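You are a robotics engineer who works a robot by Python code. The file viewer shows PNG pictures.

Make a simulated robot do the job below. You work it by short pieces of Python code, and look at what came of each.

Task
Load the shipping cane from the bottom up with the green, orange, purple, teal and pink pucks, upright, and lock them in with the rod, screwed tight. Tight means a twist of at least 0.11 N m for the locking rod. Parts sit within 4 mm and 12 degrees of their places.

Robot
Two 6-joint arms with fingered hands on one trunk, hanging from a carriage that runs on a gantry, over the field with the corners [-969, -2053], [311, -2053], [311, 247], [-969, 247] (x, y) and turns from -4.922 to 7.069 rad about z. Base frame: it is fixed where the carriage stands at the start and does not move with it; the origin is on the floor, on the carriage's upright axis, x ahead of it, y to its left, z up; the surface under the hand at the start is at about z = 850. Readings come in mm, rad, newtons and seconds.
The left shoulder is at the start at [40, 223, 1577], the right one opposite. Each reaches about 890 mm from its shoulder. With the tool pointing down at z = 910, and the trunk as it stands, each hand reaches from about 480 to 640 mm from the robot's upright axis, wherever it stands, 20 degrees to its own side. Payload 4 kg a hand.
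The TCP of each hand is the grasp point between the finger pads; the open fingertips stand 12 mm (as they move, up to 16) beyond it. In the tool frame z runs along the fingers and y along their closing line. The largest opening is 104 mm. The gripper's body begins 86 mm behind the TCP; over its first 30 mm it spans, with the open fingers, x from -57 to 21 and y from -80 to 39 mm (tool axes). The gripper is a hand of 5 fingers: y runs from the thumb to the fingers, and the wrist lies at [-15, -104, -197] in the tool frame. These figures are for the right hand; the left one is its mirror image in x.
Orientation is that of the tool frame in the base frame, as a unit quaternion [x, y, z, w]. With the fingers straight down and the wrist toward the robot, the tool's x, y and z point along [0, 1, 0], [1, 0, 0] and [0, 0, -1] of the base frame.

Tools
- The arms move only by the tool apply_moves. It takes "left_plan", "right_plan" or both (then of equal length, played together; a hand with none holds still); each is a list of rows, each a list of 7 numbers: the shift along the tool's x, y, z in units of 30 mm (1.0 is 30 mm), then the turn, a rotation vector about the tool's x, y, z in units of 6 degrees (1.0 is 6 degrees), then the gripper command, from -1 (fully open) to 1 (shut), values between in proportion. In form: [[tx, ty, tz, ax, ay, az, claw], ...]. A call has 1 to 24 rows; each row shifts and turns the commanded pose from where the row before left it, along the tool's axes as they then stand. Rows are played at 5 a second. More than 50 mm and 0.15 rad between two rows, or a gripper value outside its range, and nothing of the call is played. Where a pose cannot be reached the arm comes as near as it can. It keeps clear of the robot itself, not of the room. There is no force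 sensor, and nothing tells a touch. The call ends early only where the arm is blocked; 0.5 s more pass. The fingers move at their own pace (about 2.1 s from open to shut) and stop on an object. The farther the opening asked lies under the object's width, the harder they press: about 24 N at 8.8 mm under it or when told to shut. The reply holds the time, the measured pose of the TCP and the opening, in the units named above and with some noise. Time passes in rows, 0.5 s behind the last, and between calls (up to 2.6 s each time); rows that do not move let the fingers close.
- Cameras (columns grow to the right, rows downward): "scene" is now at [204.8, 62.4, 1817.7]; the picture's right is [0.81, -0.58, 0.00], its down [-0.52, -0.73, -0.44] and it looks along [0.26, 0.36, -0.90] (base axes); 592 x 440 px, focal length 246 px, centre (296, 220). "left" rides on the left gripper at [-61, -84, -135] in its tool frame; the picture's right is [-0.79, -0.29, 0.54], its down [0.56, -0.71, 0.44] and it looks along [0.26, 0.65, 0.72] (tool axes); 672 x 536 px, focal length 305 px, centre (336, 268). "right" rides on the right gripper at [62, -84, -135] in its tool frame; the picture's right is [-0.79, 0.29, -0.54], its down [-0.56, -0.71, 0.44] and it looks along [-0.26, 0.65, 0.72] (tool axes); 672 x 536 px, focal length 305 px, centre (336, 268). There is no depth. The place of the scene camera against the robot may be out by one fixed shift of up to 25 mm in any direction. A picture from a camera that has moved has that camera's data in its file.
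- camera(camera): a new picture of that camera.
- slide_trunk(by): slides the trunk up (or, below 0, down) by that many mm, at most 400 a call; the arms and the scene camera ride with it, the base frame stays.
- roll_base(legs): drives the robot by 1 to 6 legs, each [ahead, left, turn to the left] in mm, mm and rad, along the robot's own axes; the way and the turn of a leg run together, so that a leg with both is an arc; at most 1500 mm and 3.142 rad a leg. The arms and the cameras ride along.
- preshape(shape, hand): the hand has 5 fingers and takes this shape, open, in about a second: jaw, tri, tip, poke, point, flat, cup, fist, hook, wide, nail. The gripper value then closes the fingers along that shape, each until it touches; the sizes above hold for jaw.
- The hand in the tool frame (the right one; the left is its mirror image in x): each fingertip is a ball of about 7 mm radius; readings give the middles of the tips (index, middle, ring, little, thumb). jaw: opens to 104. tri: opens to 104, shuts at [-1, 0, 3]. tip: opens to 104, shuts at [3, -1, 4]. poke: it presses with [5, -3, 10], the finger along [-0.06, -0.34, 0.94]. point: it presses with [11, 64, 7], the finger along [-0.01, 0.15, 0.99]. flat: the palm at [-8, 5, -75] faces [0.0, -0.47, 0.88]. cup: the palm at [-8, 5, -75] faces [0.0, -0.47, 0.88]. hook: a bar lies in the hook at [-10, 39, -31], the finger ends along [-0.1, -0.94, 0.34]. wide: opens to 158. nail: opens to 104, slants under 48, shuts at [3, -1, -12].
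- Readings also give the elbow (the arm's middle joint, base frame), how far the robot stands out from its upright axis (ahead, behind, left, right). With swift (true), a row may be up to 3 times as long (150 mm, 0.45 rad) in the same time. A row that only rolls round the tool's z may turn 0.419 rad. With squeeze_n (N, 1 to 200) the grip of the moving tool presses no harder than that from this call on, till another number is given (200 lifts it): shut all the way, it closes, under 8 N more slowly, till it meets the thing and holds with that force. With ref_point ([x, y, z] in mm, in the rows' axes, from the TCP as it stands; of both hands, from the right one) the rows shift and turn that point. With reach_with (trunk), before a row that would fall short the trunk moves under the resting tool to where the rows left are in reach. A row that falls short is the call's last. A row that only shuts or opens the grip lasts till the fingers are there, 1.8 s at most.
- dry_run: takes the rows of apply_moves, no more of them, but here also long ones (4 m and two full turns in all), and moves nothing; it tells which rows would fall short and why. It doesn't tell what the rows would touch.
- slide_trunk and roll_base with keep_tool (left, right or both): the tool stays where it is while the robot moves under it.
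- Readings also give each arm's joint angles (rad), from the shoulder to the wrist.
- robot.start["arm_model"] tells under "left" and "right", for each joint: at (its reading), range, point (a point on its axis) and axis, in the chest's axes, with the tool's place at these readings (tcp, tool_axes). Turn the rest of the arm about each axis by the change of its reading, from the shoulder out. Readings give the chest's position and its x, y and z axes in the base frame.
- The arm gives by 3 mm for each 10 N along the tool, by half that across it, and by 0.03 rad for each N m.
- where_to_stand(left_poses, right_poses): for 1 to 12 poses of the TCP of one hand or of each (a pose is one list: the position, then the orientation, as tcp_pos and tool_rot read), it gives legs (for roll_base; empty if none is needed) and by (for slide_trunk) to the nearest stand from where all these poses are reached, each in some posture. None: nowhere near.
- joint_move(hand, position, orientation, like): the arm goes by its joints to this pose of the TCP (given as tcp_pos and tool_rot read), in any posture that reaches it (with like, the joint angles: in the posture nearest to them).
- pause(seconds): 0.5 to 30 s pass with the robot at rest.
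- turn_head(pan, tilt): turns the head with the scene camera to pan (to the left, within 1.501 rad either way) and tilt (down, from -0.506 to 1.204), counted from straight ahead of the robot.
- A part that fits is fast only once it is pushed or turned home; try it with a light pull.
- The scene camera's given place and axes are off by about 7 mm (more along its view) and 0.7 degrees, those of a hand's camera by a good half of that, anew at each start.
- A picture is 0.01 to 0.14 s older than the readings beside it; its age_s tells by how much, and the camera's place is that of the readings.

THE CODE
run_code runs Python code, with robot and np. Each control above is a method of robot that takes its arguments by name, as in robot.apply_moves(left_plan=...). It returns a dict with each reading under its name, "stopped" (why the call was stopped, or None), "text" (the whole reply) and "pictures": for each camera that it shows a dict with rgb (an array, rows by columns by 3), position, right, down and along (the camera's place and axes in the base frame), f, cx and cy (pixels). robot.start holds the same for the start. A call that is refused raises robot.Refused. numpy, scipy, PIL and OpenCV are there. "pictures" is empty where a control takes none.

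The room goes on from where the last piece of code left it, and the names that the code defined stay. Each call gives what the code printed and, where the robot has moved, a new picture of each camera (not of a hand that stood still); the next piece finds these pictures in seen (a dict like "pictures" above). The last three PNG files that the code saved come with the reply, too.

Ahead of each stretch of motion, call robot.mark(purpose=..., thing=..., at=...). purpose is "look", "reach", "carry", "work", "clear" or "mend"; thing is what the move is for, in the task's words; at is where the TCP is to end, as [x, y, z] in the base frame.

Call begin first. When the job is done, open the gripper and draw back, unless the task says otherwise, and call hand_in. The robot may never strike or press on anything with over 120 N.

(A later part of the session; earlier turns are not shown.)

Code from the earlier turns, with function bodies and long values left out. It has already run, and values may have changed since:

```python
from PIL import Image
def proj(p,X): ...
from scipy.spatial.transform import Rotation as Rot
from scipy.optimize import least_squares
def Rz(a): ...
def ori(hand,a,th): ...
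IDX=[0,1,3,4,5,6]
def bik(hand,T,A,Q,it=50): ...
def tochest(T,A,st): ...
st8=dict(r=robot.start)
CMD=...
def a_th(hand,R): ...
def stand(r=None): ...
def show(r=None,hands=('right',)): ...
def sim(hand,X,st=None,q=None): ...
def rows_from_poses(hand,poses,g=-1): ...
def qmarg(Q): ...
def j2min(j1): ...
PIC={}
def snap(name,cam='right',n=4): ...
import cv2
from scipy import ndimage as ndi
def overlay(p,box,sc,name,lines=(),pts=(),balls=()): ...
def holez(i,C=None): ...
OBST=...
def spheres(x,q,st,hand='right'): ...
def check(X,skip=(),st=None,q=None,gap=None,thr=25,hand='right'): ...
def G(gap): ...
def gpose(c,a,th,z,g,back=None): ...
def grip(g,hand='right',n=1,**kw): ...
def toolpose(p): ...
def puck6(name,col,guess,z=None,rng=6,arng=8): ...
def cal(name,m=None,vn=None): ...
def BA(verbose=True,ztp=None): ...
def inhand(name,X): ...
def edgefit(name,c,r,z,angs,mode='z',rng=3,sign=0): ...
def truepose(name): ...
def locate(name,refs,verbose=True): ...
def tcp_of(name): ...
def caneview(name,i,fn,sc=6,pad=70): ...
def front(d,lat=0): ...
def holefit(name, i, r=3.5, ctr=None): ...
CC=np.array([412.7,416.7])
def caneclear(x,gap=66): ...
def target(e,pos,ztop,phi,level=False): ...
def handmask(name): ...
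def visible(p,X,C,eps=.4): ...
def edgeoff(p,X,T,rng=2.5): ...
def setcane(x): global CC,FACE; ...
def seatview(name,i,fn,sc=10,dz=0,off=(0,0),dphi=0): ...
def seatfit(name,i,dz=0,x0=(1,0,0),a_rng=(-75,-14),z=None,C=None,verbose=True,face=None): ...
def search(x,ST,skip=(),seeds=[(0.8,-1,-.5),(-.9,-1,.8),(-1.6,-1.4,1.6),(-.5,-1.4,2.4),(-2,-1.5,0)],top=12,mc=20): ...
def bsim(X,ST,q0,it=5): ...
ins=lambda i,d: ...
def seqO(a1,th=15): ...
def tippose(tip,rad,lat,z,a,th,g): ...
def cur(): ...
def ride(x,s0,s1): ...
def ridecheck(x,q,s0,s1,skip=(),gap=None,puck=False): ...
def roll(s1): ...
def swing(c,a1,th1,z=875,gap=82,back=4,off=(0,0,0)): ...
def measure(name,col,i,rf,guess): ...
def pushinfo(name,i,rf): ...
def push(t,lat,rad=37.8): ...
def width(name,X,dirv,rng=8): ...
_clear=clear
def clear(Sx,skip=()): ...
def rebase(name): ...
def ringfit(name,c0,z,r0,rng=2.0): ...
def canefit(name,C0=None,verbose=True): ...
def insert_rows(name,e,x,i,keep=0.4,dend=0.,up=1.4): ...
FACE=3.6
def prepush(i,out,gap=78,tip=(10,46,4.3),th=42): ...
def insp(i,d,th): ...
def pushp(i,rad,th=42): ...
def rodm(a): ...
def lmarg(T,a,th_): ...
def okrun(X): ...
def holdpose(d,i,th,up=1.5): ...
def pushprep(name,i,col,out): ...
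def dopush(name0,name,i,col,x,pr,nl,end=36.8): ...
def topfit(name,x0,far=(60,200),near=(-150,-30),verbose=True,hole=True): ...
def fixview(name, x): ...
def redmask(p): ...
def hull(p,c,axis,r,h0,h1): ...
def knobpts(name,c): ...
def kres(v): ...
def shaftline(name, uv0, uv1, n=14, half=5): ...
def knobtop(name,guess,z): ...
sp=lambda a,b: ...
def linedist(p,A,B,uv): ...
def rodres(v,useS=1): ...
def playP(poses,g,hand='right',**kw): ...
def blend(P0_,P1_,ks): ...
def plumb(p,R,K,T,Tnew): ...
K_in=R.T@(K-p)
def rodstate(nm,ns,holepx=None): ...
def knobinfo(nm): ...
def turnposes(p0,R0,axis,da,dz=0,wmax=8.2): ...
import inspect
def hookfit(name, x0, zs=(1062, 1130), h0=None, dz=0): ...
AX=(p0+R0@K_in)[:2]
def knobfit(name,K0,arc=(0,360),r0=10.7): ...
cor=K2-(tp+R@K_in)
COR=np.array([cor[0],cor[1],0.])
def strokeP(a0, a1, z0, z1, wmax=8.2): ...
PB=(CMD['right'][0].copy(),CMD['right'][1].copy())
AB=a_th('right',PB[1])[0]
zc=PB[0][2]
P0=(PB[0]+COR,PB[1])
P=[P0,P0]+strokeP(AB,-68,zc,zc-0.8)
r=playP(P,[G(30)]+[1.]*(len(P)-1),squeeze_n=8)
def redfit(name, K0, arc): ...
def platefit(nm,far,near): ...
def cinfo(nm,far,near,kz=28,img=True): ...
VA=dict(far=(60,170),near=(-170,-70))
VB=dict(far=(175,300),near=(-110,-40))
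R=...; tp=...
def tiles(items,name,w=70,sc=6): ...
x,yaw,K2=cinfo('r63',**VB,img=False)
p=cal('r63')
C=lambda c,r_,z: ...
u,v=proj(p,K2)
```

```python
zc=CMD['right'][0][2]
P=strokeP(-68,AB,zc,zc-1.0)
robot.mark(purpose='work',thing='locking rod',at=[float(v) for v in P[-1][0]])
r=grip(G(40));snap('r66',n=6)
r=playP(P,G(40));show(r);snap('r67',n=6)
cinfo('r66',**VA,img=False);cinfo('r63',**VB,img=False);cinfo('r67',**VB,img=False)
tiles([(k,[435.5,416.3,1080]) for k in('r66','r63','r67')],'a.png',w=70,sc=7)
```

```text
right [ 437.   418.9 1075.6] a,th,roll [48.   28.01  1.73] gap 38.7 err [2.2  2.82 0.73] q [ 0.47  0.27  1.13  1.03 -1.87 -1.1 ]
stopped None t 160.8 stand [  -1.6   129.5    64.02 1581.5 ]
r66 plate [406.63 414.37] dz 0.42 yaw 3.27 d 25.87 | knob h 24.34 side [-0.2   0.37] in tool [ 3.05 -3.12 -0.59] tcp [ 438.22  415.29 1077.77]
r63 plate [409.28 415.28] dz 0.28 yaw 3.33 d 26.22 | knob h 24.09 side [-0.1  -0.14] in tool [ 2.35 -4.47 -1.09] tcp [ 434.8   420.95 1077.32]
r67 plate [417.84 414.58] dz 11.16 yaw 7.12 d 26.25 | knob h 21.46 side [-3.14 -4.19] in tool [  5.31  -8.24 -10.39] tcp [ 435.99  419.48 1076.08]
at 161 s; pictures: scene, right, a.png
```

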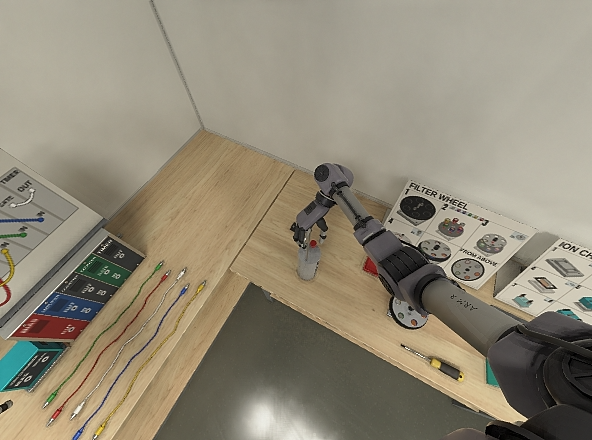

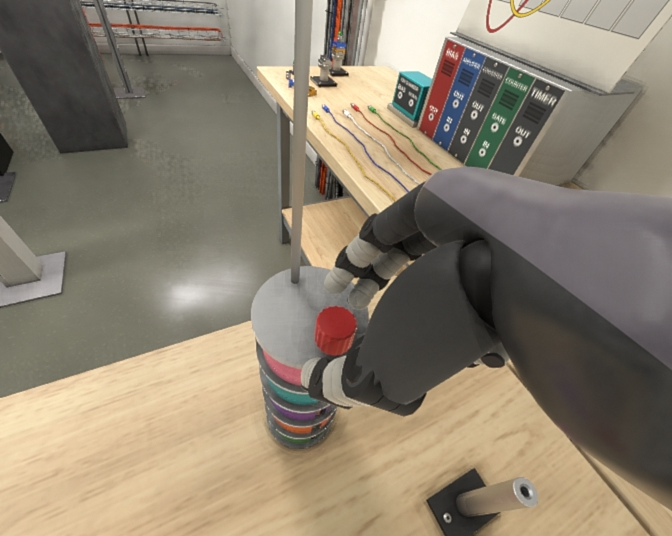

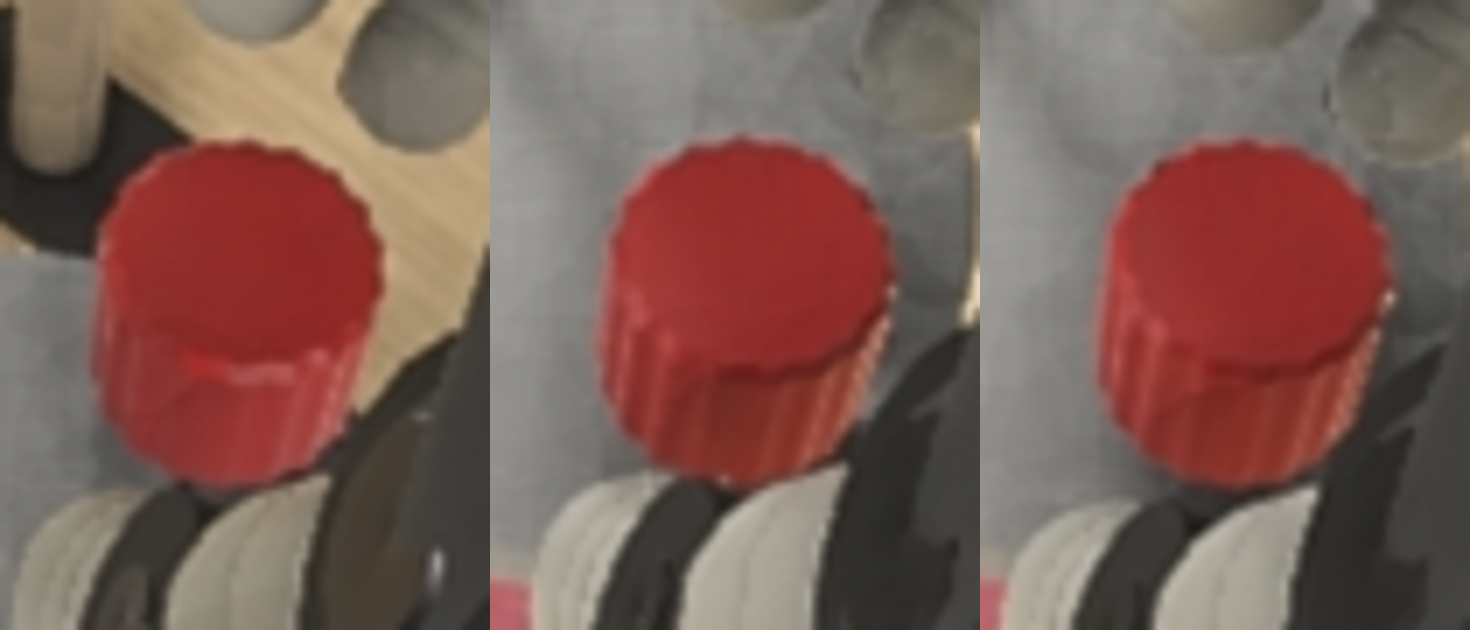

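```python
from scipy.spatial import ConvexHull
def platefit(nm,far,near):
    best=None;p=cal(nm);t=np.radians(np.r_[np.arange(*far,4),np.arange(*near,4)]);u=np.c_[np.cos(t),np.sin(t),0*t];tg=np.c_[-np.sin(t),np.cos(t),0*t]
    for dx in(-2,-1,0,1,2):
        for dy in(-2,0,2):
            x=topfit(nm,[CC[0]+dx,CC[1]+dy,FACE,0],far=far,near=near,hole=False,verbose=False)
            if abs(x[3])>2: continue
            X=u*37.4+[x[0],x[1],holez(5)+x[3]];q,n,sg=edgeoff(p,X,tg,.8);sc=(np.clip(sg,0,10)*(np.linalg.norm(q-proj(p,X),axis=1)<.5)).sum()
            if best is None or sc>best[0]: best=(sc,x)
    return best[1]
def redpts(nm,K):
    p=cal(nm);g=p['rgb'].astype(float);u,v=proj(p,np.array(K)-[0,0,8]);red=g[...,0]-g[...,1];pts=[];s_=np.arange(5,36,.1)
    for t in np.radians(np.arange(0,360,4)):
        X=u+s_*np.cos(t);Y=v+s_*np.sin(t);f=lambda im:ndi.map_coordinates(im,[Y-.5,X-.5],order=1);pr=f(red);lum=f(g.mean(2));i=np.argmax(pr<45)
        if i<25 or i>len(s_)-25: continue
        hi,lo=pr[i-22:i-12].mean(),pr[i+12:i+22].mean();j=i-22+np.argmax(pr[i-22:i+22]<(hi+lo)/2)
        pts.append((X[j],Y[j],lum[i+12:i+22].mean()))
    return np.array(pts)
def sil(p,K,r_,H,c=.8):
    t=np.radians(np.arange(0,360,6));u=np.c_[np.cos(t),np.sin(t),0*t];X=np.concatenate([u*rr+K+[0,0,-dz] for rr,dz in((r_-c,0),(r_,c),(r_,H-c),(r_-c,H))]);return ConvexHull(proj(p,X)).equations
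def sres(p,pts,K,r_,H): E=sil(p,K,r_,H);return (pts[:,:2]@E[:,:2].T+E[:,2]).max(1)
VIEW={}
def prep(nm,V):
    x=platefit(nm,**V);y,yaw,d=hookfit(nm,x,dz=x[3]);hole=np.array([*(x[:2]+(Rz(yaw)@[28,0,0])[:2]),holez(5)+x[3]]);pts=redpts(nm,hole+[0,0,25]);pts=pts[pts[:,2]>70]
    VIEW[nm]=dict(x=x,yaw=yaw,d=d,hole=hole,pts=pts,p=cal(nm));print(nm,'plate',x[[0,1,3]],'yaw',yaw.round(2),'d',d.round(2),'n',len(pts))
for nm,V in(('r63',VB),('r66',VA),('r67',VB)): prep(nm,V)
f=lambda y:np.concatenate([sres(VIEW[k]['p'],VIEW[k]['pts'],VIEW[k]['hole']+y[:3],y[3],y[4]) for k in('r66','r67')])
r_=least_squares(f,[0,0,25,10.8,18],loss='soft_l1',f_scale=.3);print(r_.x,np.median(abs(r_.fun)));KR,KH=r_.x[3:]
def kh(nm,xy=None):
    V=VIEW[nm];o=np.array(V['p']['position']);d=(V['hole']-o)[:2];d/=np.linalg.norm(d);n=np.array([-d[1],d[0]]);xy=np.zeros(2) if xy is None else xy
    r_=least_squares(lambda y:sres(V['p'],V['pts'],V['hole']+[*(xy+n*y[0]),y[1]],KR,KH),[0,25],loss='soft_l1',f_scale=.3);tp,R=tcp_of(nm);K=V['hole']+[*(xy+n*r_.x[0]),r_.x[1]]
    print(nm,'side, h',r_.x,'in tool',R.T@(K-tp),'med',np.median(abs(r_.fun)).round(2));return K
for k in VIEW: kh(k)
```

```text
r63 plate [409.25 415.28   0.23] yaw 3.32 d 26.21 n 81
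r66 plate [406.63 414.37   0.42] yaw 3.27 d 25.87 n 65
r67 plate [409.09 416.1   -0.05] yaw 2.95 d 26.02 n 66
[ 0.04 -0.17 26.02 10.77 17.01] 0.19318108281906632
r63 side, h [ 0.2  25.98] in tool [ 3.25 -4.39 -2.7 ] med 0.2
r66 side, h [-0.29 25.73] in tool [ 3.09 -2.99 -2.14] med 0.17
r67 side, h [ 0.05 25.94] in tool [ 2.91 -1.95 -3.83] med 0.15
at 161 s; pictures: none, as the robot has not moved
```

```python
Kh=tcp_of('r52')[0]+tcp_of('r52')[1]@K_in;print(Kh)
L=[]
for k in PIC:
    if k[0] not in 'rl': continue
    try: p=cal(k)
    except Exception as e: continue
    d=Kh-np.array(p['position']);
    if d@p['along']<30: continue
    u,v=proj(p,Kh-[0,0,15])
    if k[0]=='r' and k[1:].isdigit() and int(k[1:])>51: continue
    if 20<u<650 and 20<v<516 and not (k[0]=='r' and handmask(k)[int(v),int(u)]): L.append((k,round(np.linalg.norm(d)),round(np.degrees(np.arcsin(-d[2]/np.linalg.norm(d)))),int(u),int(v)))
print(L)
```

```text
[ 555.17  530.9  1082.96]
[('r3', 253, 8, 523, 79), ('l0', 355, 49, 342, 306), ('r19', 446, 1, 646, 50), ('r33', 214, 5, 565, 83), ('r34', 241, 5, 644, 118), ('r40', 211, 17, 507, 137), ('r41', 241, 14, 604, 159), ('r42', 252, 10, 486, 65), ('r43', 260, 10, 543, 57), ('r48', 265, 19, 480, 130), ('r49', 271, 19, 520, 130), ('r51', 162, 58, 334, 336)]
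at 161 s; pictures: none, as the robot has not moved
```

```python
ims=[]
for k in('r3','r33','r40','r48'):
    p=cal(k);pts=redpts2=None
    g=p['rgb'].astype(float);u,v=proj(p,Kh-[0,0,8.5]);yy,xx=np.mgrid[:536,:672];m=(g[...,0]-g[...,1]>45)&(np.hypot(xx-u,yy-v)<28)
    cu,cv=xx[m].mean()+.5,yy[m].mean()+.5
    o=np.array(p['position']);d=Kh-o;n=np.array([-d[1],d[0],0]);n/=np.linalg.norm(n)
    y=least_squares(lambda y:proj(p,Kh-[0,0,8.5]+n*y[0]+[0,0,y[1]])-[cu,cv],[0,0]).x;K=Kh+n*y[0]+[0,0,y[1]];print(k,y)
    # rectified picture in the upright plane through the rod
    S,Z=np.meshgrid(np.arange(-18,18,.1),np.arange(8,-52,-.1));uv=proj(p,(K+S[...,None]*n*-1+Z[...,None]*[0,0,1]).reshape(-1,3)).reshape(*S.shape,2)
    im=cv2.remap(p['rgb'],(uv[...,0]-.5).astype(np.float32),(uv[...,1]-.5).astype(np.float32),cv2.INTER_CUBIC).copy()
    for z in range(0,45,2): cv2.line(im,(0,80+z*10),(25 if z%10 else 60,80+z*10),(0,0,255),1)
    ims.append(im)
Image.fromarray(np.hstack(ims)).save('a.png')
```

```text
r3 [0.06 0.79]
r33 [1.22 0.39]
r40 [1.   1.13]
r48 [0.8 1.3]
at 161 s; pictures: a.png
```

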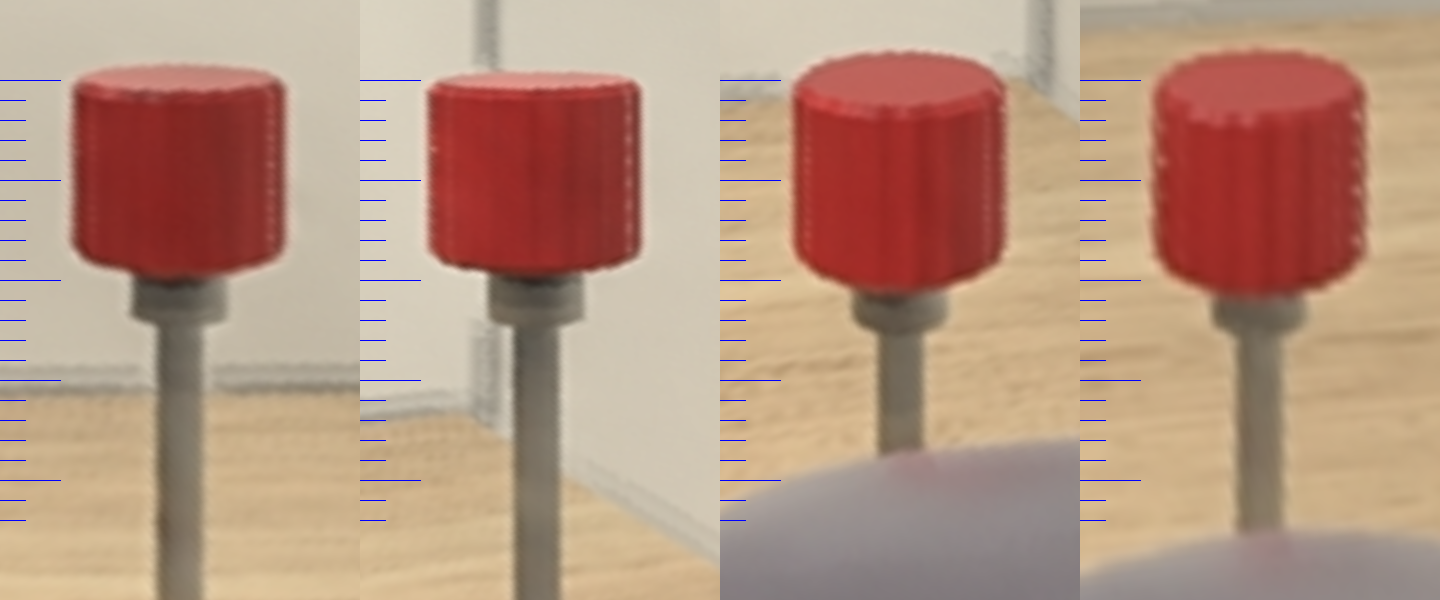

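```python
COR=COR*0.6
def rec(nm,V):
    snap(nm,n=8);prep(nm,V);return kh(nm)
def turn(z0,z1,sq=8,a1=-68):
    p,R,_=CMD['right'];a0=a_th('right',R)[0]
    P=[(p,R)]+strokeP(a0,a1,z0,z1)
    robot.mark(purpose='work',thing='locking rod',at=[float(v) for v in P[-1][0]])
    r=playP(P,1.,squeeze_n=sq);show(r)
def back(z1,a1=None,gap=38):
    p,R,_=CMD['right'];a0=a_th('right',R)[0]
    P=[(p,R)]+strokeP(a0,AB if a1 is None else a1,p[2],z1)
    robot.mark(purpose='work',thing='locking rod',at=[float(v) for v in P[-1][0]])
    r=playP(P,G(gap));show(r)
zc=CMD['right'][0][2];print(zc)
turn(zc-0.6,zc-1.8);snap('r68',n=6);x=platefit('r68',**VA);print(x,hookfit('r68',x,dz=x[3]),tcp_of('r68')[0])
back(zc-0.3);rec('r69',VB)
tiles([(k,[435.5,416.3,1080]) for k in('r68','r67','r69')],'a.png',w=70,sc=7)
```

```text
1074.8663005248352
right [ 439.3  417.1 1074.1] a,th,roll [-68.24  28.27   1.72] gap 17.5 err [0.59 1.98 1.03] q [-0.23 -0.03  1.86 -0.21 -0.83  0.95]
stopped None t 165.5 stand [  -1.6   129.6    64.02 1581.5 ]
[409.07 415.78   3.75   0.58] (array([383.3 , 414.23,   2.85]), np.float64(3.4309211543510107), np.float64(25.81428859888039)) [ 438.94  416.77 1075.11]
right [ 436.3  420.1 1074.7] a,th,roll [48.24 28.01  1.79] gap 37.4 err [1.81 3.45 0.13] q [ 0.48  0.27  1.11  1.02 -1.87 -1.11]
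stopped None t 170.3 stand [  -1.6   129.7    64.02 1581.5 ]
r69 plate [409.67 414.58   0.78] yaw 3.45 d 26.19 n 73
r69 side, h [ 0.22 25.42] in tool [ 4.39 -3.43 -4.07] med 0.17
at 170 s; pictures: scene, a.png
```

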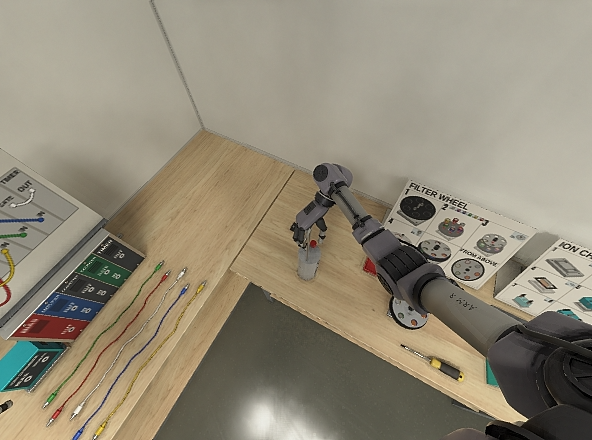

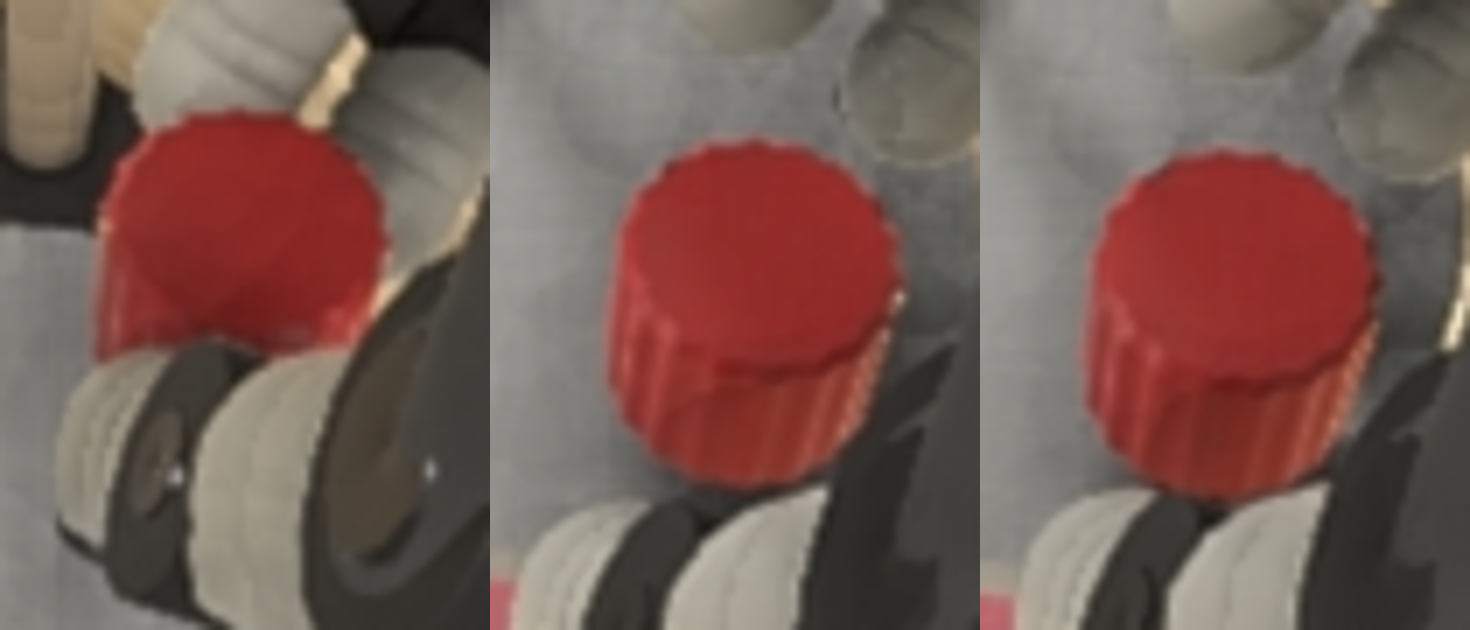

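```python
def prep2(nm,V,dz=.3,verbose=True):
    x0=VIEW[nm]['x'];p=cal(nm);o=np.array(p['position']);t=np.radians(np.arange(*V['far'],1.5));tn=np.radians(np.arange(*V['near'],1.5));U=lambda t:(np.c_[np.cos(t),np.sin(t),0*t],np.c_[-np.sin(t),np.cos(t),0*t])
    u,tg=U(t);un,tgn=U(tn);Lp=np.r_[u*37.4,un*37.4+[0,0,-6]];Tg=np.r_[tg,tgn];zp=holez(5)+dz
    c=np.array([*x0[:2],holez(5)+x0[3]]);c=o+(c-o)*(zp-o[2])/(c[2]-o[2]);y=c[:2]
    W=lambda y:Lp+[*y,zp]
    for it in range(3):
        q,n,sg=edgeoff(p,W(y),Tg,1.2);w=np.clip(sg/8,0,1)*(sg>2);r=least_squares(lambda yy:((proj(p,W(yy))-q)*n).sum(1)*w/.2,y,loss='cauchy');y=r.x
    hk,yaw,d=hookfit(nm,[*y,VIEW[nm]['yaw']],dz=dz);VIEW[nm].update(hole=np.array([*(y+(Rz(yaw)@[28,0,0])[:2]),zp]),yaw=yaw,c=y,hk=hk)
    if verbose: print(nm,y,'yaw',yaw.round(2),'d',d.round(2),'n',(w>0).sum(),np.median(abs(r.fun[w>0]))*.2)
for k in('r63','r67','r69'): prep2(k,VB)
for k in('r63','r67','r69'): kh(k)
print('with one yaw')
for k in('r63','r67','r69'):
    VIEW[k]['hole'][:2]=VIEW[k]['c']+(Rz(3.3)@[28,0,0])[:2];kh(k)
print('from the hook foot')
for k in('r63','r67','r69'):
    VIEW[k]['hole'][:2]=VIEW[k]['hk'][:2]+(Rz(3.3)@[54.1,0,0])[:2];kh(k)
```

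```text
r63 [409.29 415.29] yaw 3.39 d 26.2 n 117 0.09827623365977473
r67 [409.33 416.1 ] yaw 3.19 d 26.0 n 117 0.09528558385891664
r69 [409.35 414.58] yaw 3.16 d 26.23 n 118 0.10075478498530935
r63 side, h [ 0.26 25.92] in tool [ 3.25 -4.4  -2.71] med 0.2
r67 side, h [ 0.27 25.76] in tool [ 2.98 -2.06 -4.  ] med 0.14
r69 side, h [-0.05 25.64] in tool [ 4.29 -3.27 -3.83] med 0.18
with one yaw
r63 side, h [ 0.22 25.96] in tool [ 3.27 -4.42 -2.75] med 0.2
r67 side, h [ 0.32 25.71] in tool [ 2.96 -2.03 -3.95] med 0.14
r69 side, h [ 0.   25.58] in tool [ 4.26 -3.23 -3.77] med 0.19
from the hook foot
r63 side, h [ 0.13 25.88] in tool [ 3.24 -4.37 -2.67] med 0.2
r67 side, h [ 0.42 25.78] in tool [ 2.98 -2.07 -4.01] med 0.14
r69 side, h [-0.02 25.36] in tool [ 4.18 -3.1  -3.56] med 0.2
at 170 s; pictures: none, as the robot has not moved
```

```python
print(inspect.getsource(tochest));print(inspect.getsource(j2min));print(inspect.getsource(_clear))
OBST['rod']=(554.9,532.3,6,850,958)
s0=stand();CCn=np.array([408.5,415.])
def lscan(T,st,As,Ths):
    AT=[(a,t) for a in As for t in Ths];Tc,Ac=zip(*[tochest(np.array(T,float),ori('left',a,t),st) for a,t in AT]);Tc=np.array(Tc);Ac=np.array(Ac);best=np.full(len(AT),-1.)
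    for sd in [(0,-.8,0),(0,.8,0),(-.9,-1,.5),(2.2,.9,-2.2),(-2.2,.9,2.2),(1.2,1.2,-1.2),(-2.2,-.9,2.2),(2.2,-.9,-2.2),(-1.8,.5,-2.8)]:
        Q,e=bik('left',Tc,Ac,np.tile([0,.1,0,1.4,*sd],(len(AT),1)).astype(float),30);m=qmarg(Q);m[e>3e-3]=-1;best=np.maximum(best,m)
    return best.reshape(len(As),len(Ths))
As=list(range(90,241,15));Ths=list(range(20,111,15))
for T in([*CCn,1020],[382,413.5,1120]):
    M=lscan(T,s0,As,Ths);print(T,Ths)
    for a,m in zip(As,M): print(a,m.round(2))
```

```text
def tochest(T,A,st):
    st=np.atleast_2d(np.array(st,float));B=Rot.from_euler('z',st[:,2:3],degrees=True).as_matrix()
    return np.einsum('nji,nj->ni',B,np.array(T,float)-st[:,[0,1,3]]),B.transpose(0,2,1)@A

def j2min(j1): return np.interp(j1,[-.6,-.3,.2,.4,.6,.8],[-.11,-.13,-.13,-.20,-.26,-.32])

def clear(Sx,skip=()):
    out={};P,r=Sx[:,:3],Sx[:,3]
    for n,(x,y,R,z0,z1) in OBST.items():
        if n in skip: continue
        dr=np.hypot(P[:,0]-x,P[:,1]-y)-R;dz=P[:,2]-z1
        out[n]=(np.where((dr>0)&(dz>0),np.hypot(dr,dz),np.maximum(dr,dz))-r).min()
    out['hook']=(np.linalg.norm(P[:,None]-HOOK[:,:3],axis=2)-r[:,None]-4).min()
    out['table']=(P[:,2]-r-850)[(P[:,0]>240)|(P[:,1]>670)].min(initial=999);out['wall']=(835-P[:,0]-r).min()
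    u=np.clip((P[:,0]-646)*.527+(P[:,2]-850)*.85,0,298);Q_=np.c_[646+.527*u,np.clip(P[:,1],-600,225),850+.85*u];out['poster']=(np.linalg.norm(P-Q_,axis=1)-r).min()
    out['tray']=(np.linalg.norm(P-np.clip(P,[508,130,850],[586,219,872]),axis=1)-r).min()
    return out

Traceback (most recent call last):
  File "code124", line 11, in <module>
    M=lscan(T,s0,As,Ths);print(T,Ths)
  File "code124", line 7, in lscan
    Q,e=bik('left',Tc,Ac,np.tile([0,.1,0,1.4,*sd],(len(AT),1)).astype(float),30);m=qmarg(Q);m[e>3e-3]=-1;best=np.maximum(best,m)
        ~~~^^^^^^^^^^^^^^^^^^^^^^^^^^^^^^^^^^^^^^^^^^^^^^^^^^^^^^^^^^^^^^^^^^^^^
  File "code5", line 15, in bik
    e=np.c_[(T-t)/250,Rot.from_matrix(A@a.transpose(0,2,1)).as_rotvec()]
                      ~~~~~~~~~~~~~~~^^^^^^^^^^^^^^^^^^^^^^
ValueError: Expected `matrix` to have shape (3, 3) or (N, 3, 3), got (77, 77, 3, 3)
at 170 s; pictures: none, as the robot has not moved
```

```python
def lscan(T,st,As,Ths):
    AT=[(a,t) for a in As for t in Ths];Tc,Ac=zip(*[tochest(np.array(T,float),ori('left',a,t),st) for a,t in AT]);Tc=np.concatenate(Tc);Ac=np.concatenate(Ac);best=np.full(len(AT),-1.)
    for sd in [(0,-.8,0),(0,.8,0),(-.9,-1,.5),(2.2,.9,-2.2),(-2.2,.9,2.2),(1.2,1.2,-1.2),(-2.2,-.9,2.2),(2.2,-.9,-2.2),(-1.8,.5,-2.8)]:
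        Q,e=bik('left',Tc,Ac,np.tile([0,.1,0,1.4,*sd],(len(AT),1)).astype(float),30);m=qmarg(Q);m[e>3e-3]=-1;best=np.maximum(best,m)
    return best.reshape(len(As),len(Ths))
for T in([*CCn,1020],[382,413.5,1120],[382,413.5,1250]):
    M=lscan(T,s0,As,Ths);print(T,Ths)
    for a,m in zip(As,M): print(a,m.round(2))
```

```text
[np.float64(408.5), np.float64(415.0), 1020] [20, 35, 50, 65, 80, 95, 110]
90 [-1. -1. -1. -1. -1. -1. -1.]
105 [-1. -1. -1. -1. -1. -1. -1.]
120 [-1. -1. -1. -1. -1. -1. -1.]
135 [-1. -1. -1. -1. -1. -1. -1.]
150 [-1. -1. -1. -1. -1. -1. -1.]
165 [-1. -1. -1. -1. -1. -1. -1.]
180 [-1. -1. -1. -1. -1. -1. -1.]
195 [-1. -1. -1. -1. -1. -1. -1.]
210 [-1. -1. -1. -1. -1. -1. -1.]
225 [-1. -1. -1. -1. -1. -1. -1.]
240 [-1. -1. -1. -1. -1. -1. -1.]
[382, 413.5, 1120] [20, 35, 50, 65, 80, 95, 110]
90 [-1.   -1.   -0.26 -1.   -1.   -1.   -1.  ]
105 [-1.   -1.   -0.19 -0.09 -1.   -1.   -1.  ]
120 [-1.   -1.   -1.   -0.21 -0.14 -1.   -1.  ]
135 [-1.   -1.   -1.   -1.   -0.27 -0.21 -1.  ]
150 [-1. -1. -1. -1. -1. -1. -1.]
165 [-1.   -1.   -1.   -1.   -1.   -1.   -0.25]
180 [-1. -1. -1. -1. -1. -1. -1.]
195 [-1. -1. -1. -1. -1. -1. -1.]
210 [-1. -1. -1. -1. -1. -1. -1.]
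225 [-1. -1. -1. -1. -1. -1. -1.]
240 [-1. -1. -1. -1. -1. -1. -1.]
[382, 413.5, 1250] [20, 35, 50, 65, 80, 95, 110]
90 [-1. -1. -1. -1. -1. -1. -1.]
105 [-1.   -1.   -1.   -1.   -0.17 -0.14 -0.15]
120 [-1. -1. -1. -1. -1. -1. -1.]
135 [-1. -1. -1. -1. -1. -1. -1.]
150 [-1. -1. -1. -1. -1. -1. -1.]
165 [-1. -1. -1. -1. -1. -1. -1.]
180 [-1. -1. -1. -1. -1. -1. -1.]
195 [-1. -1. -1. -1. -1. -1. -1.]
210 [-1. -1. -1. -1. -1. -1. -1.]
225 [-1. -1. -1. -1. -1. -1. -1.]
240 [-1. -1. -1. -1. -1. -1. -1.]
at 170 s; pictures: none, as the robot has not moved
```

```python
import time
t0=time.time()
# stands in polar form about the cane
ST=np.array([(CCn[0]-D*np.cos(np.radians(ps))-lat*np.sin(np.radians(ps)),CCn[1]-D*np.sin(np.radians(ps))+lat*np.cos(np.radians(ps)),ps,z) for ps in(40,48,56,64,72,80) for D in(400,450,500,550,600) for lat in(20,50,80,110,140) for z in(1340,1400,1460,1520,1580)])
ST=ST[(ST[:,1]<240)&(ST[:,0]<150)];print(len(ST))
def lm2(T,a,th_,ST):
    Tc,Ac=tochest(T,ori('left',a,th_),ST);best=np.full(len(ST),-1.);BQ=np.zeros((len(ST),7))
    for sd in [(0,-.8,0),(2.2,.9,-2.2),(-2.2,.9,2.2),(-1.2,-1.2,1.2),(1.2,1.2,-1.2)]:
        Q,e=bik('left',Tc,Ac,np.tile([0.2,.1,0,1.4,*sd],(len(ST),1)).astype(float),22);m=qmarg(Q);m[e>3e-3]=-1;k=m>best;BQ[k]=Q[k];best=np.maximum(best,m)
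    return best,BQ
LM={}
for z in(1000,):
    for a in(90,105,120,135):
        for th in(55,70,85): LM[z,a,th]=lm2([*CCn,z],a,th,ST)
print(time.time()-t0,{k:int((v[0]>.04).sum()) for k,v in LM.items()})
```

```text
495
14.08546757698059 {(1000, 90, 55): 126, (1000, 90, 70): 98, (1000, 90, 85): 65, (1000, 105, 55): 153, (1000, 105, 70): 140, (1000, 105, 85): 95, (1000, 120, 55): 126, (1000, 120, 70): 133, (1000, 120, 85): 112, (1000, 135, 55): 63, (1000, 135, 70): 80, (1000, 135, 85): 79}
at 170 s; pictures: none, as the robot has not moved
```

```python
t0=time.time();RA=np.arange(-90,81,10);RM={}
def rrange(ST,th,z=1074.):
    out=np.full((len(RA),len(ST)),-1.);i0=list(RA).index(-10);Xs=[gpose(AX,a,th,z,0) for a in RA];QQ=np.zeros((len(RA),len(ST),7))
    M,Q=bsim(Xs[i0:],ST,np.array([0.1,0.1,0,1.6,.6,-1.3,0.]));out[i0:]=M;QQ[i0:]=Q
    M,Q=bsim(Xs[i0::-1],ST,np.array([0.1,0.1,0,1.6,.6,-1.3,0.]));out[:i0+1]=M[::-1];QQ[:i0+1]=Q[::-1]
    return out,QQ
def longest(m,thr=.03):
    best=(0,0,0);s_=None
    for i,v in enumerate(m):
        if v>thr:
            s_=i if s_ is None else s_
            if RA[i]-RA[s_]>best[0]: best=(int(RA[i]-RA[s_]),int(RA[s_]),int(RA[i]))
        else: s_=None
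    return best
okL=np.max([v[0] for v in LM.values()],0);S2=np.where(okL>.03)[0];print(len(S2))
res=[]
for th in(28,36,44,52):
    M,Q=rrange(ST[S2],th);RM[th]=M
    for j,i in enumerate(S2): res.append((longest(M[:,j]),th,ST[i].round(0),round(okL[i],2),[k for k,v in LM.items() if v[0][i]>.03]))
for th in(28,36,44,52):
    for x in sorted([r_ for r_ in res if r_[1]==th],key=lambda x:(-x[0][0],-x[3]))[:7]: print(x)
print(time.time()-t0)
```

```text
346
((100, -40, 60), 28, array([  13.,   79.,   56., 1520.]), np.float64(0.03), [(1000, 135, 85)])
((90, -60, 30), 28, array([ -97.,   63.,   48., 1340.]), np.float64(0.1), [(1000, 105, 55), (1000, 105, 70), (1000, 120, 70), (1000, 120, 85)])
((90, -50, 40), 28, array([ -43.,   -4.,   56., 1340.]), np.float64(0.1), [(1000, 120, 55), (1000, 120, 70), (1000, 120, 85)])
((90, -40, 50), 28, array([  20.,  -63.,   64., 1340.]), np.float64(0.1), [(1000, 120, 55), (1000, 120, 70), (1000, 135, 70), (1000, 135, 85)])
((90, -70, 20), 28, array([-141.,  137.,   40., 1340.]), np.float64(0.09), [(1000, 105, 55), (1000, 105, 70), (1000, 105, 85)])
((90, -20, 70), 28, array([  90.,   14.,   64., 1520.]), np.float64(0.06), [(1000, 120, 55)])
((80, -50, 30), 28, array([ -75.,   43.,   48., 1340.]), np.float64(0.15), [(1000, 105, 55), (1000, 105, 70), (1000, 120, 70), (1000, 120, 85)])
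((90, -50, 40), 36, array([  20.,  -63.,   64., 1340.]), np.float64(0.1), [(1000, 120, 55), (1000, 120, 70), (1000, 135, 70), (1000, 135, 85)])
((90, -30, 60), 36, array([  90.,   14.,   64., 1520.]), np.float64(0.06), [(1000, 120, 55)])
((90, -40, 50), 36, array([  38.,   62.,   56., 1520.]), np.float64(0.03), [(1000, 135, 85)])
((90, -50, 40), 36, array([  13.,   79.,   56., 1520.]), np.float64(0.03), [(1000, 135, 85)])
((80, -40, 40), 36, array([  47.,  -76.,   64., 1340.]), np.float64(0.15), [(1000, 120, 55), (1000, 120, 70), (1000, 135, 70), (1000, 135, 85)])
((80, -30, 50), 36, array([ 118., -122.,   72., 1340.]), np.float64(0.14), [(1000, 120, 55), (1000, 135, 55), (1000, 135, 70), (1000, 135, 85)])
((80, -50, 30), 36, array([ -18.,  -21.,   56., 1340.]), np.float64(0.13), [(1000, 105, 55), (1000, 120, 55), (1000, 120, 70), (1000, 120, 85)])
((80, -50, 30), 44, array([ -26.,  155.,   40., 1460.]), np.float64(0.1), [(1000, 90, 55), (1000, 90, 70), (1000, 105, 70), (1000, 105, 85)])
((80, -30, 50), 44, array([ 104.,  151.,   48., 1580.]), np.float64(0.1), [(1000, 90, 55), (1000, 105, 55), (1000, 105, 70), (1000, 120, 85), (1000, 135, 85)])
((80, -70, 10), 44, array([ -97.,   63.,   48., 1340.]), np.float64(0.1), [(1000, 105, 55), (1000, 105, 70), (1000, 120, 70), (1000, 120, 85)])
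((80, -60, 20), 44, array([ -43.,   -4.,   56., 1340.]), np.float64(0.1), [(1000, 120, 55), (1000, 120, 70), (1000, 120, 85)])
((80, -50, 30), 44, array([  20.,  -63.,   64., 1340.]), np.float64(0.1), [(1000, 120, 55), (1000, 120, 70), (1000, 135, 70), (1000, 135, 85)])
((80, -40, 40), 44, array([  90., -112.,   72., 1340.]), np.float64(0.09), [(1000, 135, 55), (1000, 135, 70), (1000, 135, 85)])
((80, -70, 10), 44, array([-103.,  169.,   40., 1400.]), np.float64(0.08), [(1000, 90, 55)])
((90, -50, 40), 52, array([  81.,  171.,   48., 1580.]), np.float64(0.07), [(1000, 120, 85)])
((90, -70, 20), 52, array([ -30.,  137.,   48., 1460.]), np.float64(0.04), [(1000, 105, 70)])
((90, -40, 50), 52, array([ 118.,  128.,   56., 1580.]), np.float64(0.04), [(1000, 105, 55)])
((90, -60, 30), 52, array([  51.,  219.,   40., 1580.]), np.float64(0.03), [(1000, 90, 55)])
((80, -50, 30), 52, array([  14.,   97.,   48., 1460.]), np.float64(0.12), [(1000, 90, 55), (1000, 105, 55), (1000, 105, 70), (1000, 120, 85)])
((80, -50, 30), 52, array([  70.,  196.,   40., 1580.]), np.float64(0.11), [(1000, 90, 55), (1000, 90, 70), (1000, 105, 70), (1000, 120, 85)])
((80, -40, 40), 52, array([ 104.,  151.,   48., 1580.]), np.float64(0.1), [(1000, 90, 55), (1000, 105, 55), (1000, 105, 70), (1000, 120, 85), (1000, 135, 85)])
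6.20251202583313
at 170 s; pictures: none, as the robot has not moved
```

```python
def oriB(hand,a,th): return np.array([ori(hand,x,y) for x,y in zip(a,th)])
def tochestB(T,A,ST):
    B=Rot.from_euler('z',ST[:,2:3],degrees=True).as_matrix();return np.einsum('nji,nj->ni',B,T-ST[:,[0,1,3]]),B.transpose(0,2,1)@A
def score(V,span):
    # V: x,y,psi,z, aL,thL,zL, a0R, thR
    ST_=V[:,:4];n=len(V);mR=np.full(n,9.);Q=np.tile([0.1,0.1,0,1.6,.6,-1.3,0.],(n,1))
    for i,k in enumerate((.5,.25,0,.25,.5,.75,1.)):
        a=V[:,7]-span*k;T=np.c_[np.tile(AX,(n,1))+3*np.c_[np.cos(np.radians(a+60)),np.sin(np.radians(a+60))],np.full(n,1074.)]
        Q,e=bik('right',*tochestB(T,oriB('right',a,V[:,8]),ST_),Q,24 if i==0 else 10);m=np.minimum(qmarg(Q),-Q[:,5]-.25);m[e>4e-3]=-1;mR=np.minimum(mR,m)
    mL=np.full(n,-1.);BQ=np.zeros((n,7));Tc,Ac=tochestB(np.c_[np.tile(CCn,(n,1)),V[:,6]],oriB('left',V[:,4],V[:,5]),ST_)
    for sd in [(0,-.8,0),(-2.2,.9,2.2),(2.2,.9,-2.2),(-1.2,-1.2,1.2)]:
        Q,e=bik('left',Tc,Ac,np.tile([0.2,.1,0,1.4,*sd],(n,1)).astype(float),22);m=np.minimum(qmarg(Q),abs(Q[:,5])-.25);m[e>3e-3]=-1;k=m>mL;BQ[k]=Q[k];mL=np.maximum(mL,m)
    return np.minimum(mR,mL),mR,mL,BQ
lo=np.array([-150,-100,40,1440,95,50,960,20,28]);hi=np.array([130,235,75,1620,150,90,1020,52,34]);rs=np.random.RandomState(1)
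def cem(span,lo,hi,mu,it=7):
    sd=(hi-lo)/5;mu=np.array(mu,float);best=None
    for _ in range(it):
        V=np.clip(mu+sd*rs.randn(260,9),lo,hi)
        if best is not None: V[0]=best[1]
        s_,mR,mL,BQ=score(V,span);o=np.argsort(-s_)[:25];E=V[o];mu=E.mean(0);sd=E.std(0)*1.1+(hi-lo)*.01;best=(s_[o[0]],V[o[0]].copy(),mR[o[0]],mL[o[0]],BQ[o[0]])
    return best
t0=time.time()
for span in(100,90): print(span,cem(span,lo,hi,[13,79,56,1520,130,80,1000,50,28]),time.time()-t0)
```

```text
100 (np.float64(-0.002165398050792411), array([  -9.52,  122.08,   52.63, 1548.24,  130.66,   75.07,  991.07,
         43.95,   29.18]), np.float64(0.00738709106293195), np.float64(-0.002165398050792411), array([ 0.55, -0.25,  0.  ,  0.36,  1.6 , -0.85, -0.81])) 8.242676734924316
90 (np.float64(0.04276891448339243), array([  17.91,   62.37,   56.84, 1507.02,  129.12,   82.3 , 1003.64,
         49.35,   30.34]), np.float64(0.04281775915328337), np.float64(0.04276891448339243), array([ 0.58, -0.21,  0.  ,  0.48,  1.55, -1.03, -0.59])) 16.855706453323364
at 170 s; pictures: none, as the robot has not moved
```

```python
t0=time.time()
lo=np.array([-170,-120,38,1250,95,50,960,20,28]);hi=np.array([130,235,75,1460,150,90,1020,52,32])
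for span in(110,100,90): print(span,cem(span,lo,hi,[-60,20,53,1340,120,70,1000,40,28],it=8),time.time()-t0)
```

```text
110 (np.float64(-0.0037536228290272478), array([ -69.11,   31.02,   55.12, 1344.67,  125.  ,   70.04,  986.18,
         41.9 ,   28.  ]), np.float64(0.006993223960444439), np.float64(-0.0037536228290272478), array([ 0.64, -0.28,  0.  ,  0.61, -1.94,  0.97,  2.76])) 9.816947937011719
100 (np.float64(0.053713985602190206), array([ -83.  ,   -6.5 ,   55.86, 1291.05,  121.44,   62.5 ,  987.11,
         28.64,   28.16]), np.float64(0.053713985602190206), np.float64(0.05895426678898191), array([ 0.85, -0.26,  0.  ,  0.51, -2.07,  1.03,  2.84])) 19.24976921081543
90 (np.float64(0.084844506039221), array([ -59.46,  -10.58,   55.31, 1298.13,  116.21,   57.91, 1006.45,
         35.01,   28.1 ]), np.float64(0.084844506039221), np.float64(0.09780142393960956), array([ 0.84, -0.22,  0.  ,  0.63, -2.16,  1.18,  2.88])) 28.40234899520874
at 170 s; pictures: none, as the robot has not moved
```

```python
S1=(18,62,57,1507)
def toS0(x,S1): return ride(x,S1,stand())
def longrows(X):
    p,R,_=CMD['right'];return rows_from_poses('right',[(np.array(x[:3]),ori('right',x[3],x[4])) for x in X],g=G(38))
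def mirror(x,st):
    c=np.array([st[0],st[1],0]);v=Rz(-st[2])@(np.array(x[:3])-c);v[1]*=-1;return np.array([*(Rz(st[2])@v+c),2*st[2]-x[3],x[4],x[5]])
def rp(a,th,z=1074.6): return np.array([*(AX+3*np.array([np.cos(np.radians(a+62)),np.sin(np.radians(a+62))])),z,a,th,0])
print(rp(48,28),CMD['right'][0],rp(-68,28))
for th in(28,31):
    X=[rp(a,th) for a in range(60,-71,-10)];Q,e=sim('right',X,S1);print(th);print(np.c_[[x[3] for x in X],Q[:,IDX],qmarg(Q),e].round(2))
X=[toS0(rp(a,30),S1) for a in range(30,-71,-5)];print(robot.dry_run(right_plan=longrows(X))['text'][:600])
X=[toS0(rp(a,30),S1) for a in range(30,71,5)];print(robot.dry_run(right_plan=longrows(X))['text'][:600])
```

```text
[ 434.6   417.66 1074.6    48.     28.      0.  ] [ 434.49  416.65 1074.57] [ 438.61  414.53 1074.6   -68.     28.      0.  ]
28
[[ 60.     0.89  -0.03   0.67   0.68  -1.97  -1.29   0.04   0.  ]
 [ 50.     0.78   0.01   0.9    0.77  -1.95  -1.09   0.05   0.  ]
 [ 40.     0.68   0.04   1.08   0.83  -1.9   -0.91   0.11   0.  ]
 [ 30.     0.59   0.07   1.23   0.87  -1.82  -0.74   0.18   0.  ]
 [ 20.     0.5    0.09   1.37   0.88  -1.73  -0.58   0.27   0.  ]
 [ 10.     0.42   0.09   1.5    0.85  -1.64  -0.43   0.3    0.  ]
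 [  0.     0.34   0.09   1.6    0.79  -1.55  -0.28   0.27   0.  ]
 [-10.     0.27   0.07   1.7    0.69  -1.46  -0.13   0.22   0.  ]
 [-20.     0.21   0.03   1.77   0.56  -1.38   0.01   0.16   0.  ]
 [-30.     0.15  -0.03   1.83   0.4   -1.32   0.14   0.1    0.  ]
 [-40.     0.11  -0.11   1.86   0.23  -1.25   0.27   0.02   0.  ]
 [-50.     0.07  -0.19   1.87   0.04  -1.19   0.4   -0.06   0.  ]
 [-60.     0.04  -0.28   1.87  -0.16  -1.12   0.54  -0.15   0.  ]
 [-70.     0.03  -0.36   1.84  -0.37  -1.06   0.72  -0.23   0.  ]]
31
[[ 60.     1.02  -0.03   0.38   0.66  -1.89  -1.36   0.03   0.  ]
 [ 50.     0.83   0.01   0.78   0.77  -1.94  -1.1    0.06   0.  ]
 [ 40.     0.72   0.04   0.99   0.85  -1.9   -0.91   0.1    0.  ]
 [ 30.     0.62   0.07   1.17   0.9   -1.83  -0.73   0.18   0.  ]
 [ 20.     0.53   0.1    1.32   0.92  -1.74  -0.57   0.26   0.  ]
 [ 10.     0.44   0.11   1.45   0.9   -1.64  -0.41   0.32   0.  ]
 [  0.     0.35   0.11   1.57   0.85  -1.54  -0.26   0.29   0.  ]
 [-10.     0.27   0.09   1.67   0.76  -1.45  -0.11   0.25   0.  ]
 [-20.     0.21   0.06   1.76   0.63  -1.37   0.03   0.19   0.  ]
 [-30.     0.15   0.     1.82   0.48  -1.3    0.16   0.13   0.  ]
 [-40.     0.1   -0.07   1.86   0.3   -1.23   0.29   0.06   0.  ]
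 [-50.     0.06  -0.16   1.88   0.11  -1.17   0.42  -0.03   0.  ]
 [-60.     0.03  -0.25   1.88  -0.1   -1.1    0.56  -0.12   0.  ]
 [-70.     0.01  -0.34   1.85  -0.31  -1.03   0.73  -0.21   0.  ]]
right hand would fall short: row 19, 20, 21 (row 19: the arm would meet the robot's body; short by 0.0 mm and 0.122 rad; no clear posture reaches the last pose from here; it does with the tool turned by [-0.105, 0.209, 0.14] rad about the base axes; with reach_with the robot looks for a place from which the rows are in reach)
right fingertips at the last pose, as now bent (base frame): [[392.0, 553.0, 1150.0], [400.0, 540.0, 1141.0], [390.0, 485.0, 1185.0], [395.0, 469.0, 1182.0], [349.0, 523.0, 1146.0]]
right hand would fall short: row 9 (row 9: the arm is stretched; short by 2.0 mm and 0.105 rad; the last pose is in reach with the trunk moved by -50.0 mm; with reach_with the robot looks for a place from which the rows are in reach)
right fingertips at the last pose, as now bent (base frame): [[342.0, 532.0, 1150.0], [345.0, 548.0, 1141.0], [386.0, 583.0, 1185.0], [393.0, 598.0, 1183.0], [394.0, 528.0, 1147.0]]
at 170 s; pictures: scene
```

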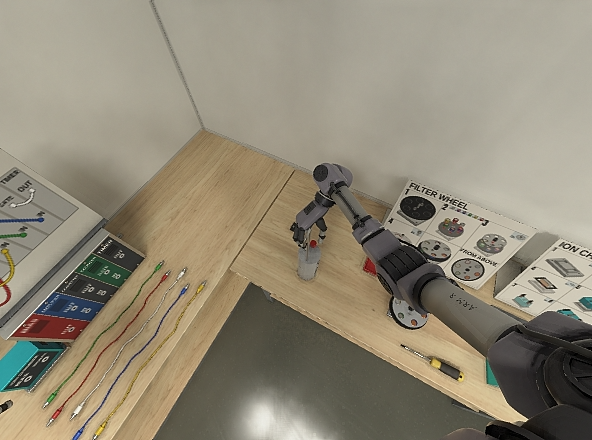

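```python
C=[(a,th,z) for a in range(105,146,5) for th in range(55,96,5) for z in(975,990,1005,1020)];C=np.array(C,float);STb=np.tile(S1,(len(C),1)).astype(float)
Tc,Ac=tochestB(np.c_[np.tile(CCn,(len(C),1)),C[:,2]],oriB('left',C[:,0],C[:,1]),STb)
for sd in[(1.55,-1.03,-.59),(-1.6,1.03,2.55)]:
    Q,e=bik('left',Tc,Ac,np.tile([.55,-.2,0,.7,*sd],(len(C),1)),40);m=qmarg(Q);m[e>3e-3]=-1
    for i in np.argsort(-m)[:10]: print(C[i],m[i].round(3),Q[i][IDX])
    print()
qR=np.array(st8['r']['right_joint angles']);s0=stand();x=cur()
for nm,mid in(('roll first',(*S1[:3],s0[3])),('sink first',(*s0[:3],S1[3]))):
    q=qR.copy();ms=[]
    for sa,sb in((s0,mid),(mid,S1)):
        for k in np.linspace(0,1,6): Q,e=sim('right',[x],tuple(np.array(sa)+(np.array(sb)-np.array(sa))*k),q);q=Q[0];ms.append((qmarg(Q)[0].round(2),e[0].round(3)))
    print(nm,np.array(ms).T)
```

```text
[130.  75. 975.] 0.04 [ 0.61 -0.22  0.4   1.49 -0.95 -0.67]
[125.  70. 975.] 0.039 [ 0.65 -0.24  0.39  1.36 -0.97 -0.65]
[ 110.   65. 1020.] 0.026 [ 0.72 -0.27  0.5   1.11 -1.19 -0.51]
[145.  90. 990.] 0.024 [ 0.5  -0.21  0.41  1.94 -0.93 -0.85]
[ 140.   95. 1020.] 0.023 [ 0.49 -0.2   0.5   1.87 -1.01 -0.69]
[ 115.   70. 1020.] 0.015 [ 0.64 -0.26  0.59  1.18 -1.17 -0.45]
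[ 120.   75. 1020.] 0.008 [ 0.57 -0.24  0.65  1.27 -1.13 -0.43]
[ 135.   90. 1020.] 0.004 [ 0.46 -0.21  0.64  1.66 -1.01 -0.54]
[ 125.   80. 1020.] 0.004 [ 0.52 -0.23  0.68  1.38 -1.09 -0.43]
[ 105.   55. 1005.] 0.003 [ 0.76 -0.3   0.45  0.95 -1.16 -0.58]

[ 110.   55. 1020.] 0.05 [ 0.61 -0.21  0.42 -2.07  1.08  2.37]
[ 115.   60. 1020.] 0.038 [ 0.56 -0.21  0.44 -1.97  1.05  2.39]
[ 115.   55. 1005.] 0.027 [ 0.55 -0.22  0.47 -2.04  1.    2.39]
[ 120.   65. 1020.] 0.021 [ 0.51 -0.21  0.47 -1.87  1.02  2.4 ]
[ 120.   60. 1005.] 0.014 [ 0.5  -0.22  0.49 -1.94  0.97  2.39]
[ 115.   55. 1020.] 0.014 [ 0.51 -0.22  0.59 -2.1   1.04  2.47]
[120.  55. 975.] 0.009 [ 0.54 -0.22  0.36 -1.93  0.88  2.27]
[125.  60. 975.] 0.005 [ 0.5  -0.23  0.36 -1.81  0.86  2.25]
[120.  55. 990.] 0.004 [ 0.49 -0.22  0.51 -2.01  0.92  2.39]
[ 120.   60. 1020.] 0.001 [ 0.47 -0.22  0.6  -1.99  1.    2.48]

roll first [[0.13 0.14 0.16 0.2  0.26 0.07 0.25 0.16 0.21 0.15 0.1  0.06]
 [0.   0.   0.   0.   0.   0.06 0.02 0.   0.   0.   0.   0.  ]]
sink first [[0.13 0.1  0.07 0.04 0.02 0.   0.   0.   0.   0.   0.02 0.06]
 [0.   0.   0.   0.   0.   0.   0.   0.02 0.02 0.   0.   0.  ]]
at 170 s; pictures: none, as the robot has not moved
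```

```python
score0=score
def score(V,span):
    s_,mR,mL,BQ=score0(V,span);return np.minimum(mR+.05,mL),mR,mL,BQ
t0=time.time()
for zl,zh,mu in((1480,1620,[40,70,57,1507,125,78,1000,50,30]),(1380,1440,[-10,10,57,1410,122,70,1000,45,29]),(1280,1350,[-50,-10,55,1320,118,60,1005,38,28])):
    lo=np.array([-170,-120,40,zl,100,55,975,20,28]);hi=np.array([140,235,70,zh,145,90,1020,54,33])
    print(cem(90,lo,hi,mu,it=9),time.time()-t0)
```

```text
(np.float64(0.06503766476359676), array([  30.55,   54.45,   57.53, 1524.39,  131.15,   82.98, 1014.41,
         49.61,   31.61]), np.float64(0.02761996029435261), np.float64(0.06503766476359676), array([ 0.59, -0.19,  0.  ,  0.42,  1.61, -1.04, -0.65])) 9.904075145721436
(np.float64(0.09552100475874595), array([  -3.54,    8.02,   57.46, 1401.46,  117.46,   68.72, 1014.6 ,
         53.36,   28.73]), np.float64(0.048249947046834496), np.float64(0.09552100475874595), array([ 0.69, -0.19,  0.  ,  0.47, -1.89,  1.15,  2.6 ])) 20.018758535385132
(np.float64(0.10536777445652458), array([ -47.72,   -9.34,   55.8 , 1330.67,  118.99,   66.02,  993.15,
         35.03,   28.99]), np.float64(0.05536777445652458), np.float64(0.11150831914564502), array([ 0.8 , -0.21,  0.  ,  0.47, -1.95,  1.09,  2.72])) 29.108778715133667
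at 170 s; pictures: none, as the robot has not moved
```

```python
S1=(-3.5,8,57.5,1401);STb=np.tile(S1,(len(C),1)).astype(float)
C=np.array([(a,th,z) for a in np.arange(105,141,2.5) for th in np.arange(60,96,2.5) for z in(985,1000,1015)],float);STb=np.tile(S1,(len(C),1)).astype(float)
Tc,Ac=tochestB(np.c_[np.tile(CCn,(len(C),1)),C[:,2]],oriB('left',C[:,0],C[:,1]),STb)
for sd in[(1.55,-1.03,-.59),(-1.6,1.03,2.55)]:
    Q,e=bik('left',Tc,Ac,np.tile([.7,-.2,0,.7,*sd],(len(C),1)),40);m=qmarg(Q);m[e>3e-3]=-1
    for i in np.argsort(-m)[:8]: print(C[i],m[i].round(3),Q[i][IDX])
    print()
```

```text
[ 120.    87.5 1015. ] 0.107 [ 0.77 -0.2   0.51  1.48 -1.22 -0.3 ]
[ 125.   95. 1015.] 0.107 [ 0.73 -0.19  0.49  1.64 -1.19 -0.34]
[ 115.   80. 1015.] 0.103 [ 0.85 -0.22  0.45  1.36 -1.26 -0.33]
[130.   92.5 985. ] 0.096 [ 0.7  -0.19  0.47  1.66 -1.1  -0.43]
[122.5  82.5 985. ] 0.095 [ 0.75 -0.21  0.51  1.43 -1.15 -0.36]
[ 125.   90. 1000.] 0.093 [ 0.71 -0.2   0.54  1.55 -1.16 -0.34]
[ 117.5   82.5 1015. ] 0.093 [ 0.77 -0.22  0.58  1.37 -1.25 -0.26]
[ 120.    82.5 1000. ] 0.091 [ 0.75 -0.21  0.56  1.39 -1.2  -0.3 ]

[ 112.5   60.  1015. ] 0.104 [ 0.73 -0.2   0.5  -2.05  1.19  2.61]
[ 115.   65. 1015.] 0.103 [ 0.72 -0.19  0.47 -1.96  1.17  2.6 ]
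[ 115.    62.5 1015. ] 0.094 [ 0.7  -0.2   0.53 -2.01  1.17  2.63]
[ 115.   60. 1000.] 0.094 [ 0.7  -0.2   0.51 -2.04  1.14  2.6 ]
[ 117.5   65.  1000. ] 0.092 [ 0.69 -0.19  0.47 -1.94  1.12  2.58]
[ 117.5   70.  1015. ] 0.091 [ 0.7  -0.19  0.44 -1.86  1.15  2.59]
[ 117.5   67.5 1015. ] 0.091 [ 0.68 -0.19  0.51 -1.92  1.15  2.62]
[ 115.    62.5 1000. ] 0.087 [ 0.72 -0.19  0.44 -1.98  1.14  2.56]
at 170 s; pictures: none, as the robot has not moved
```

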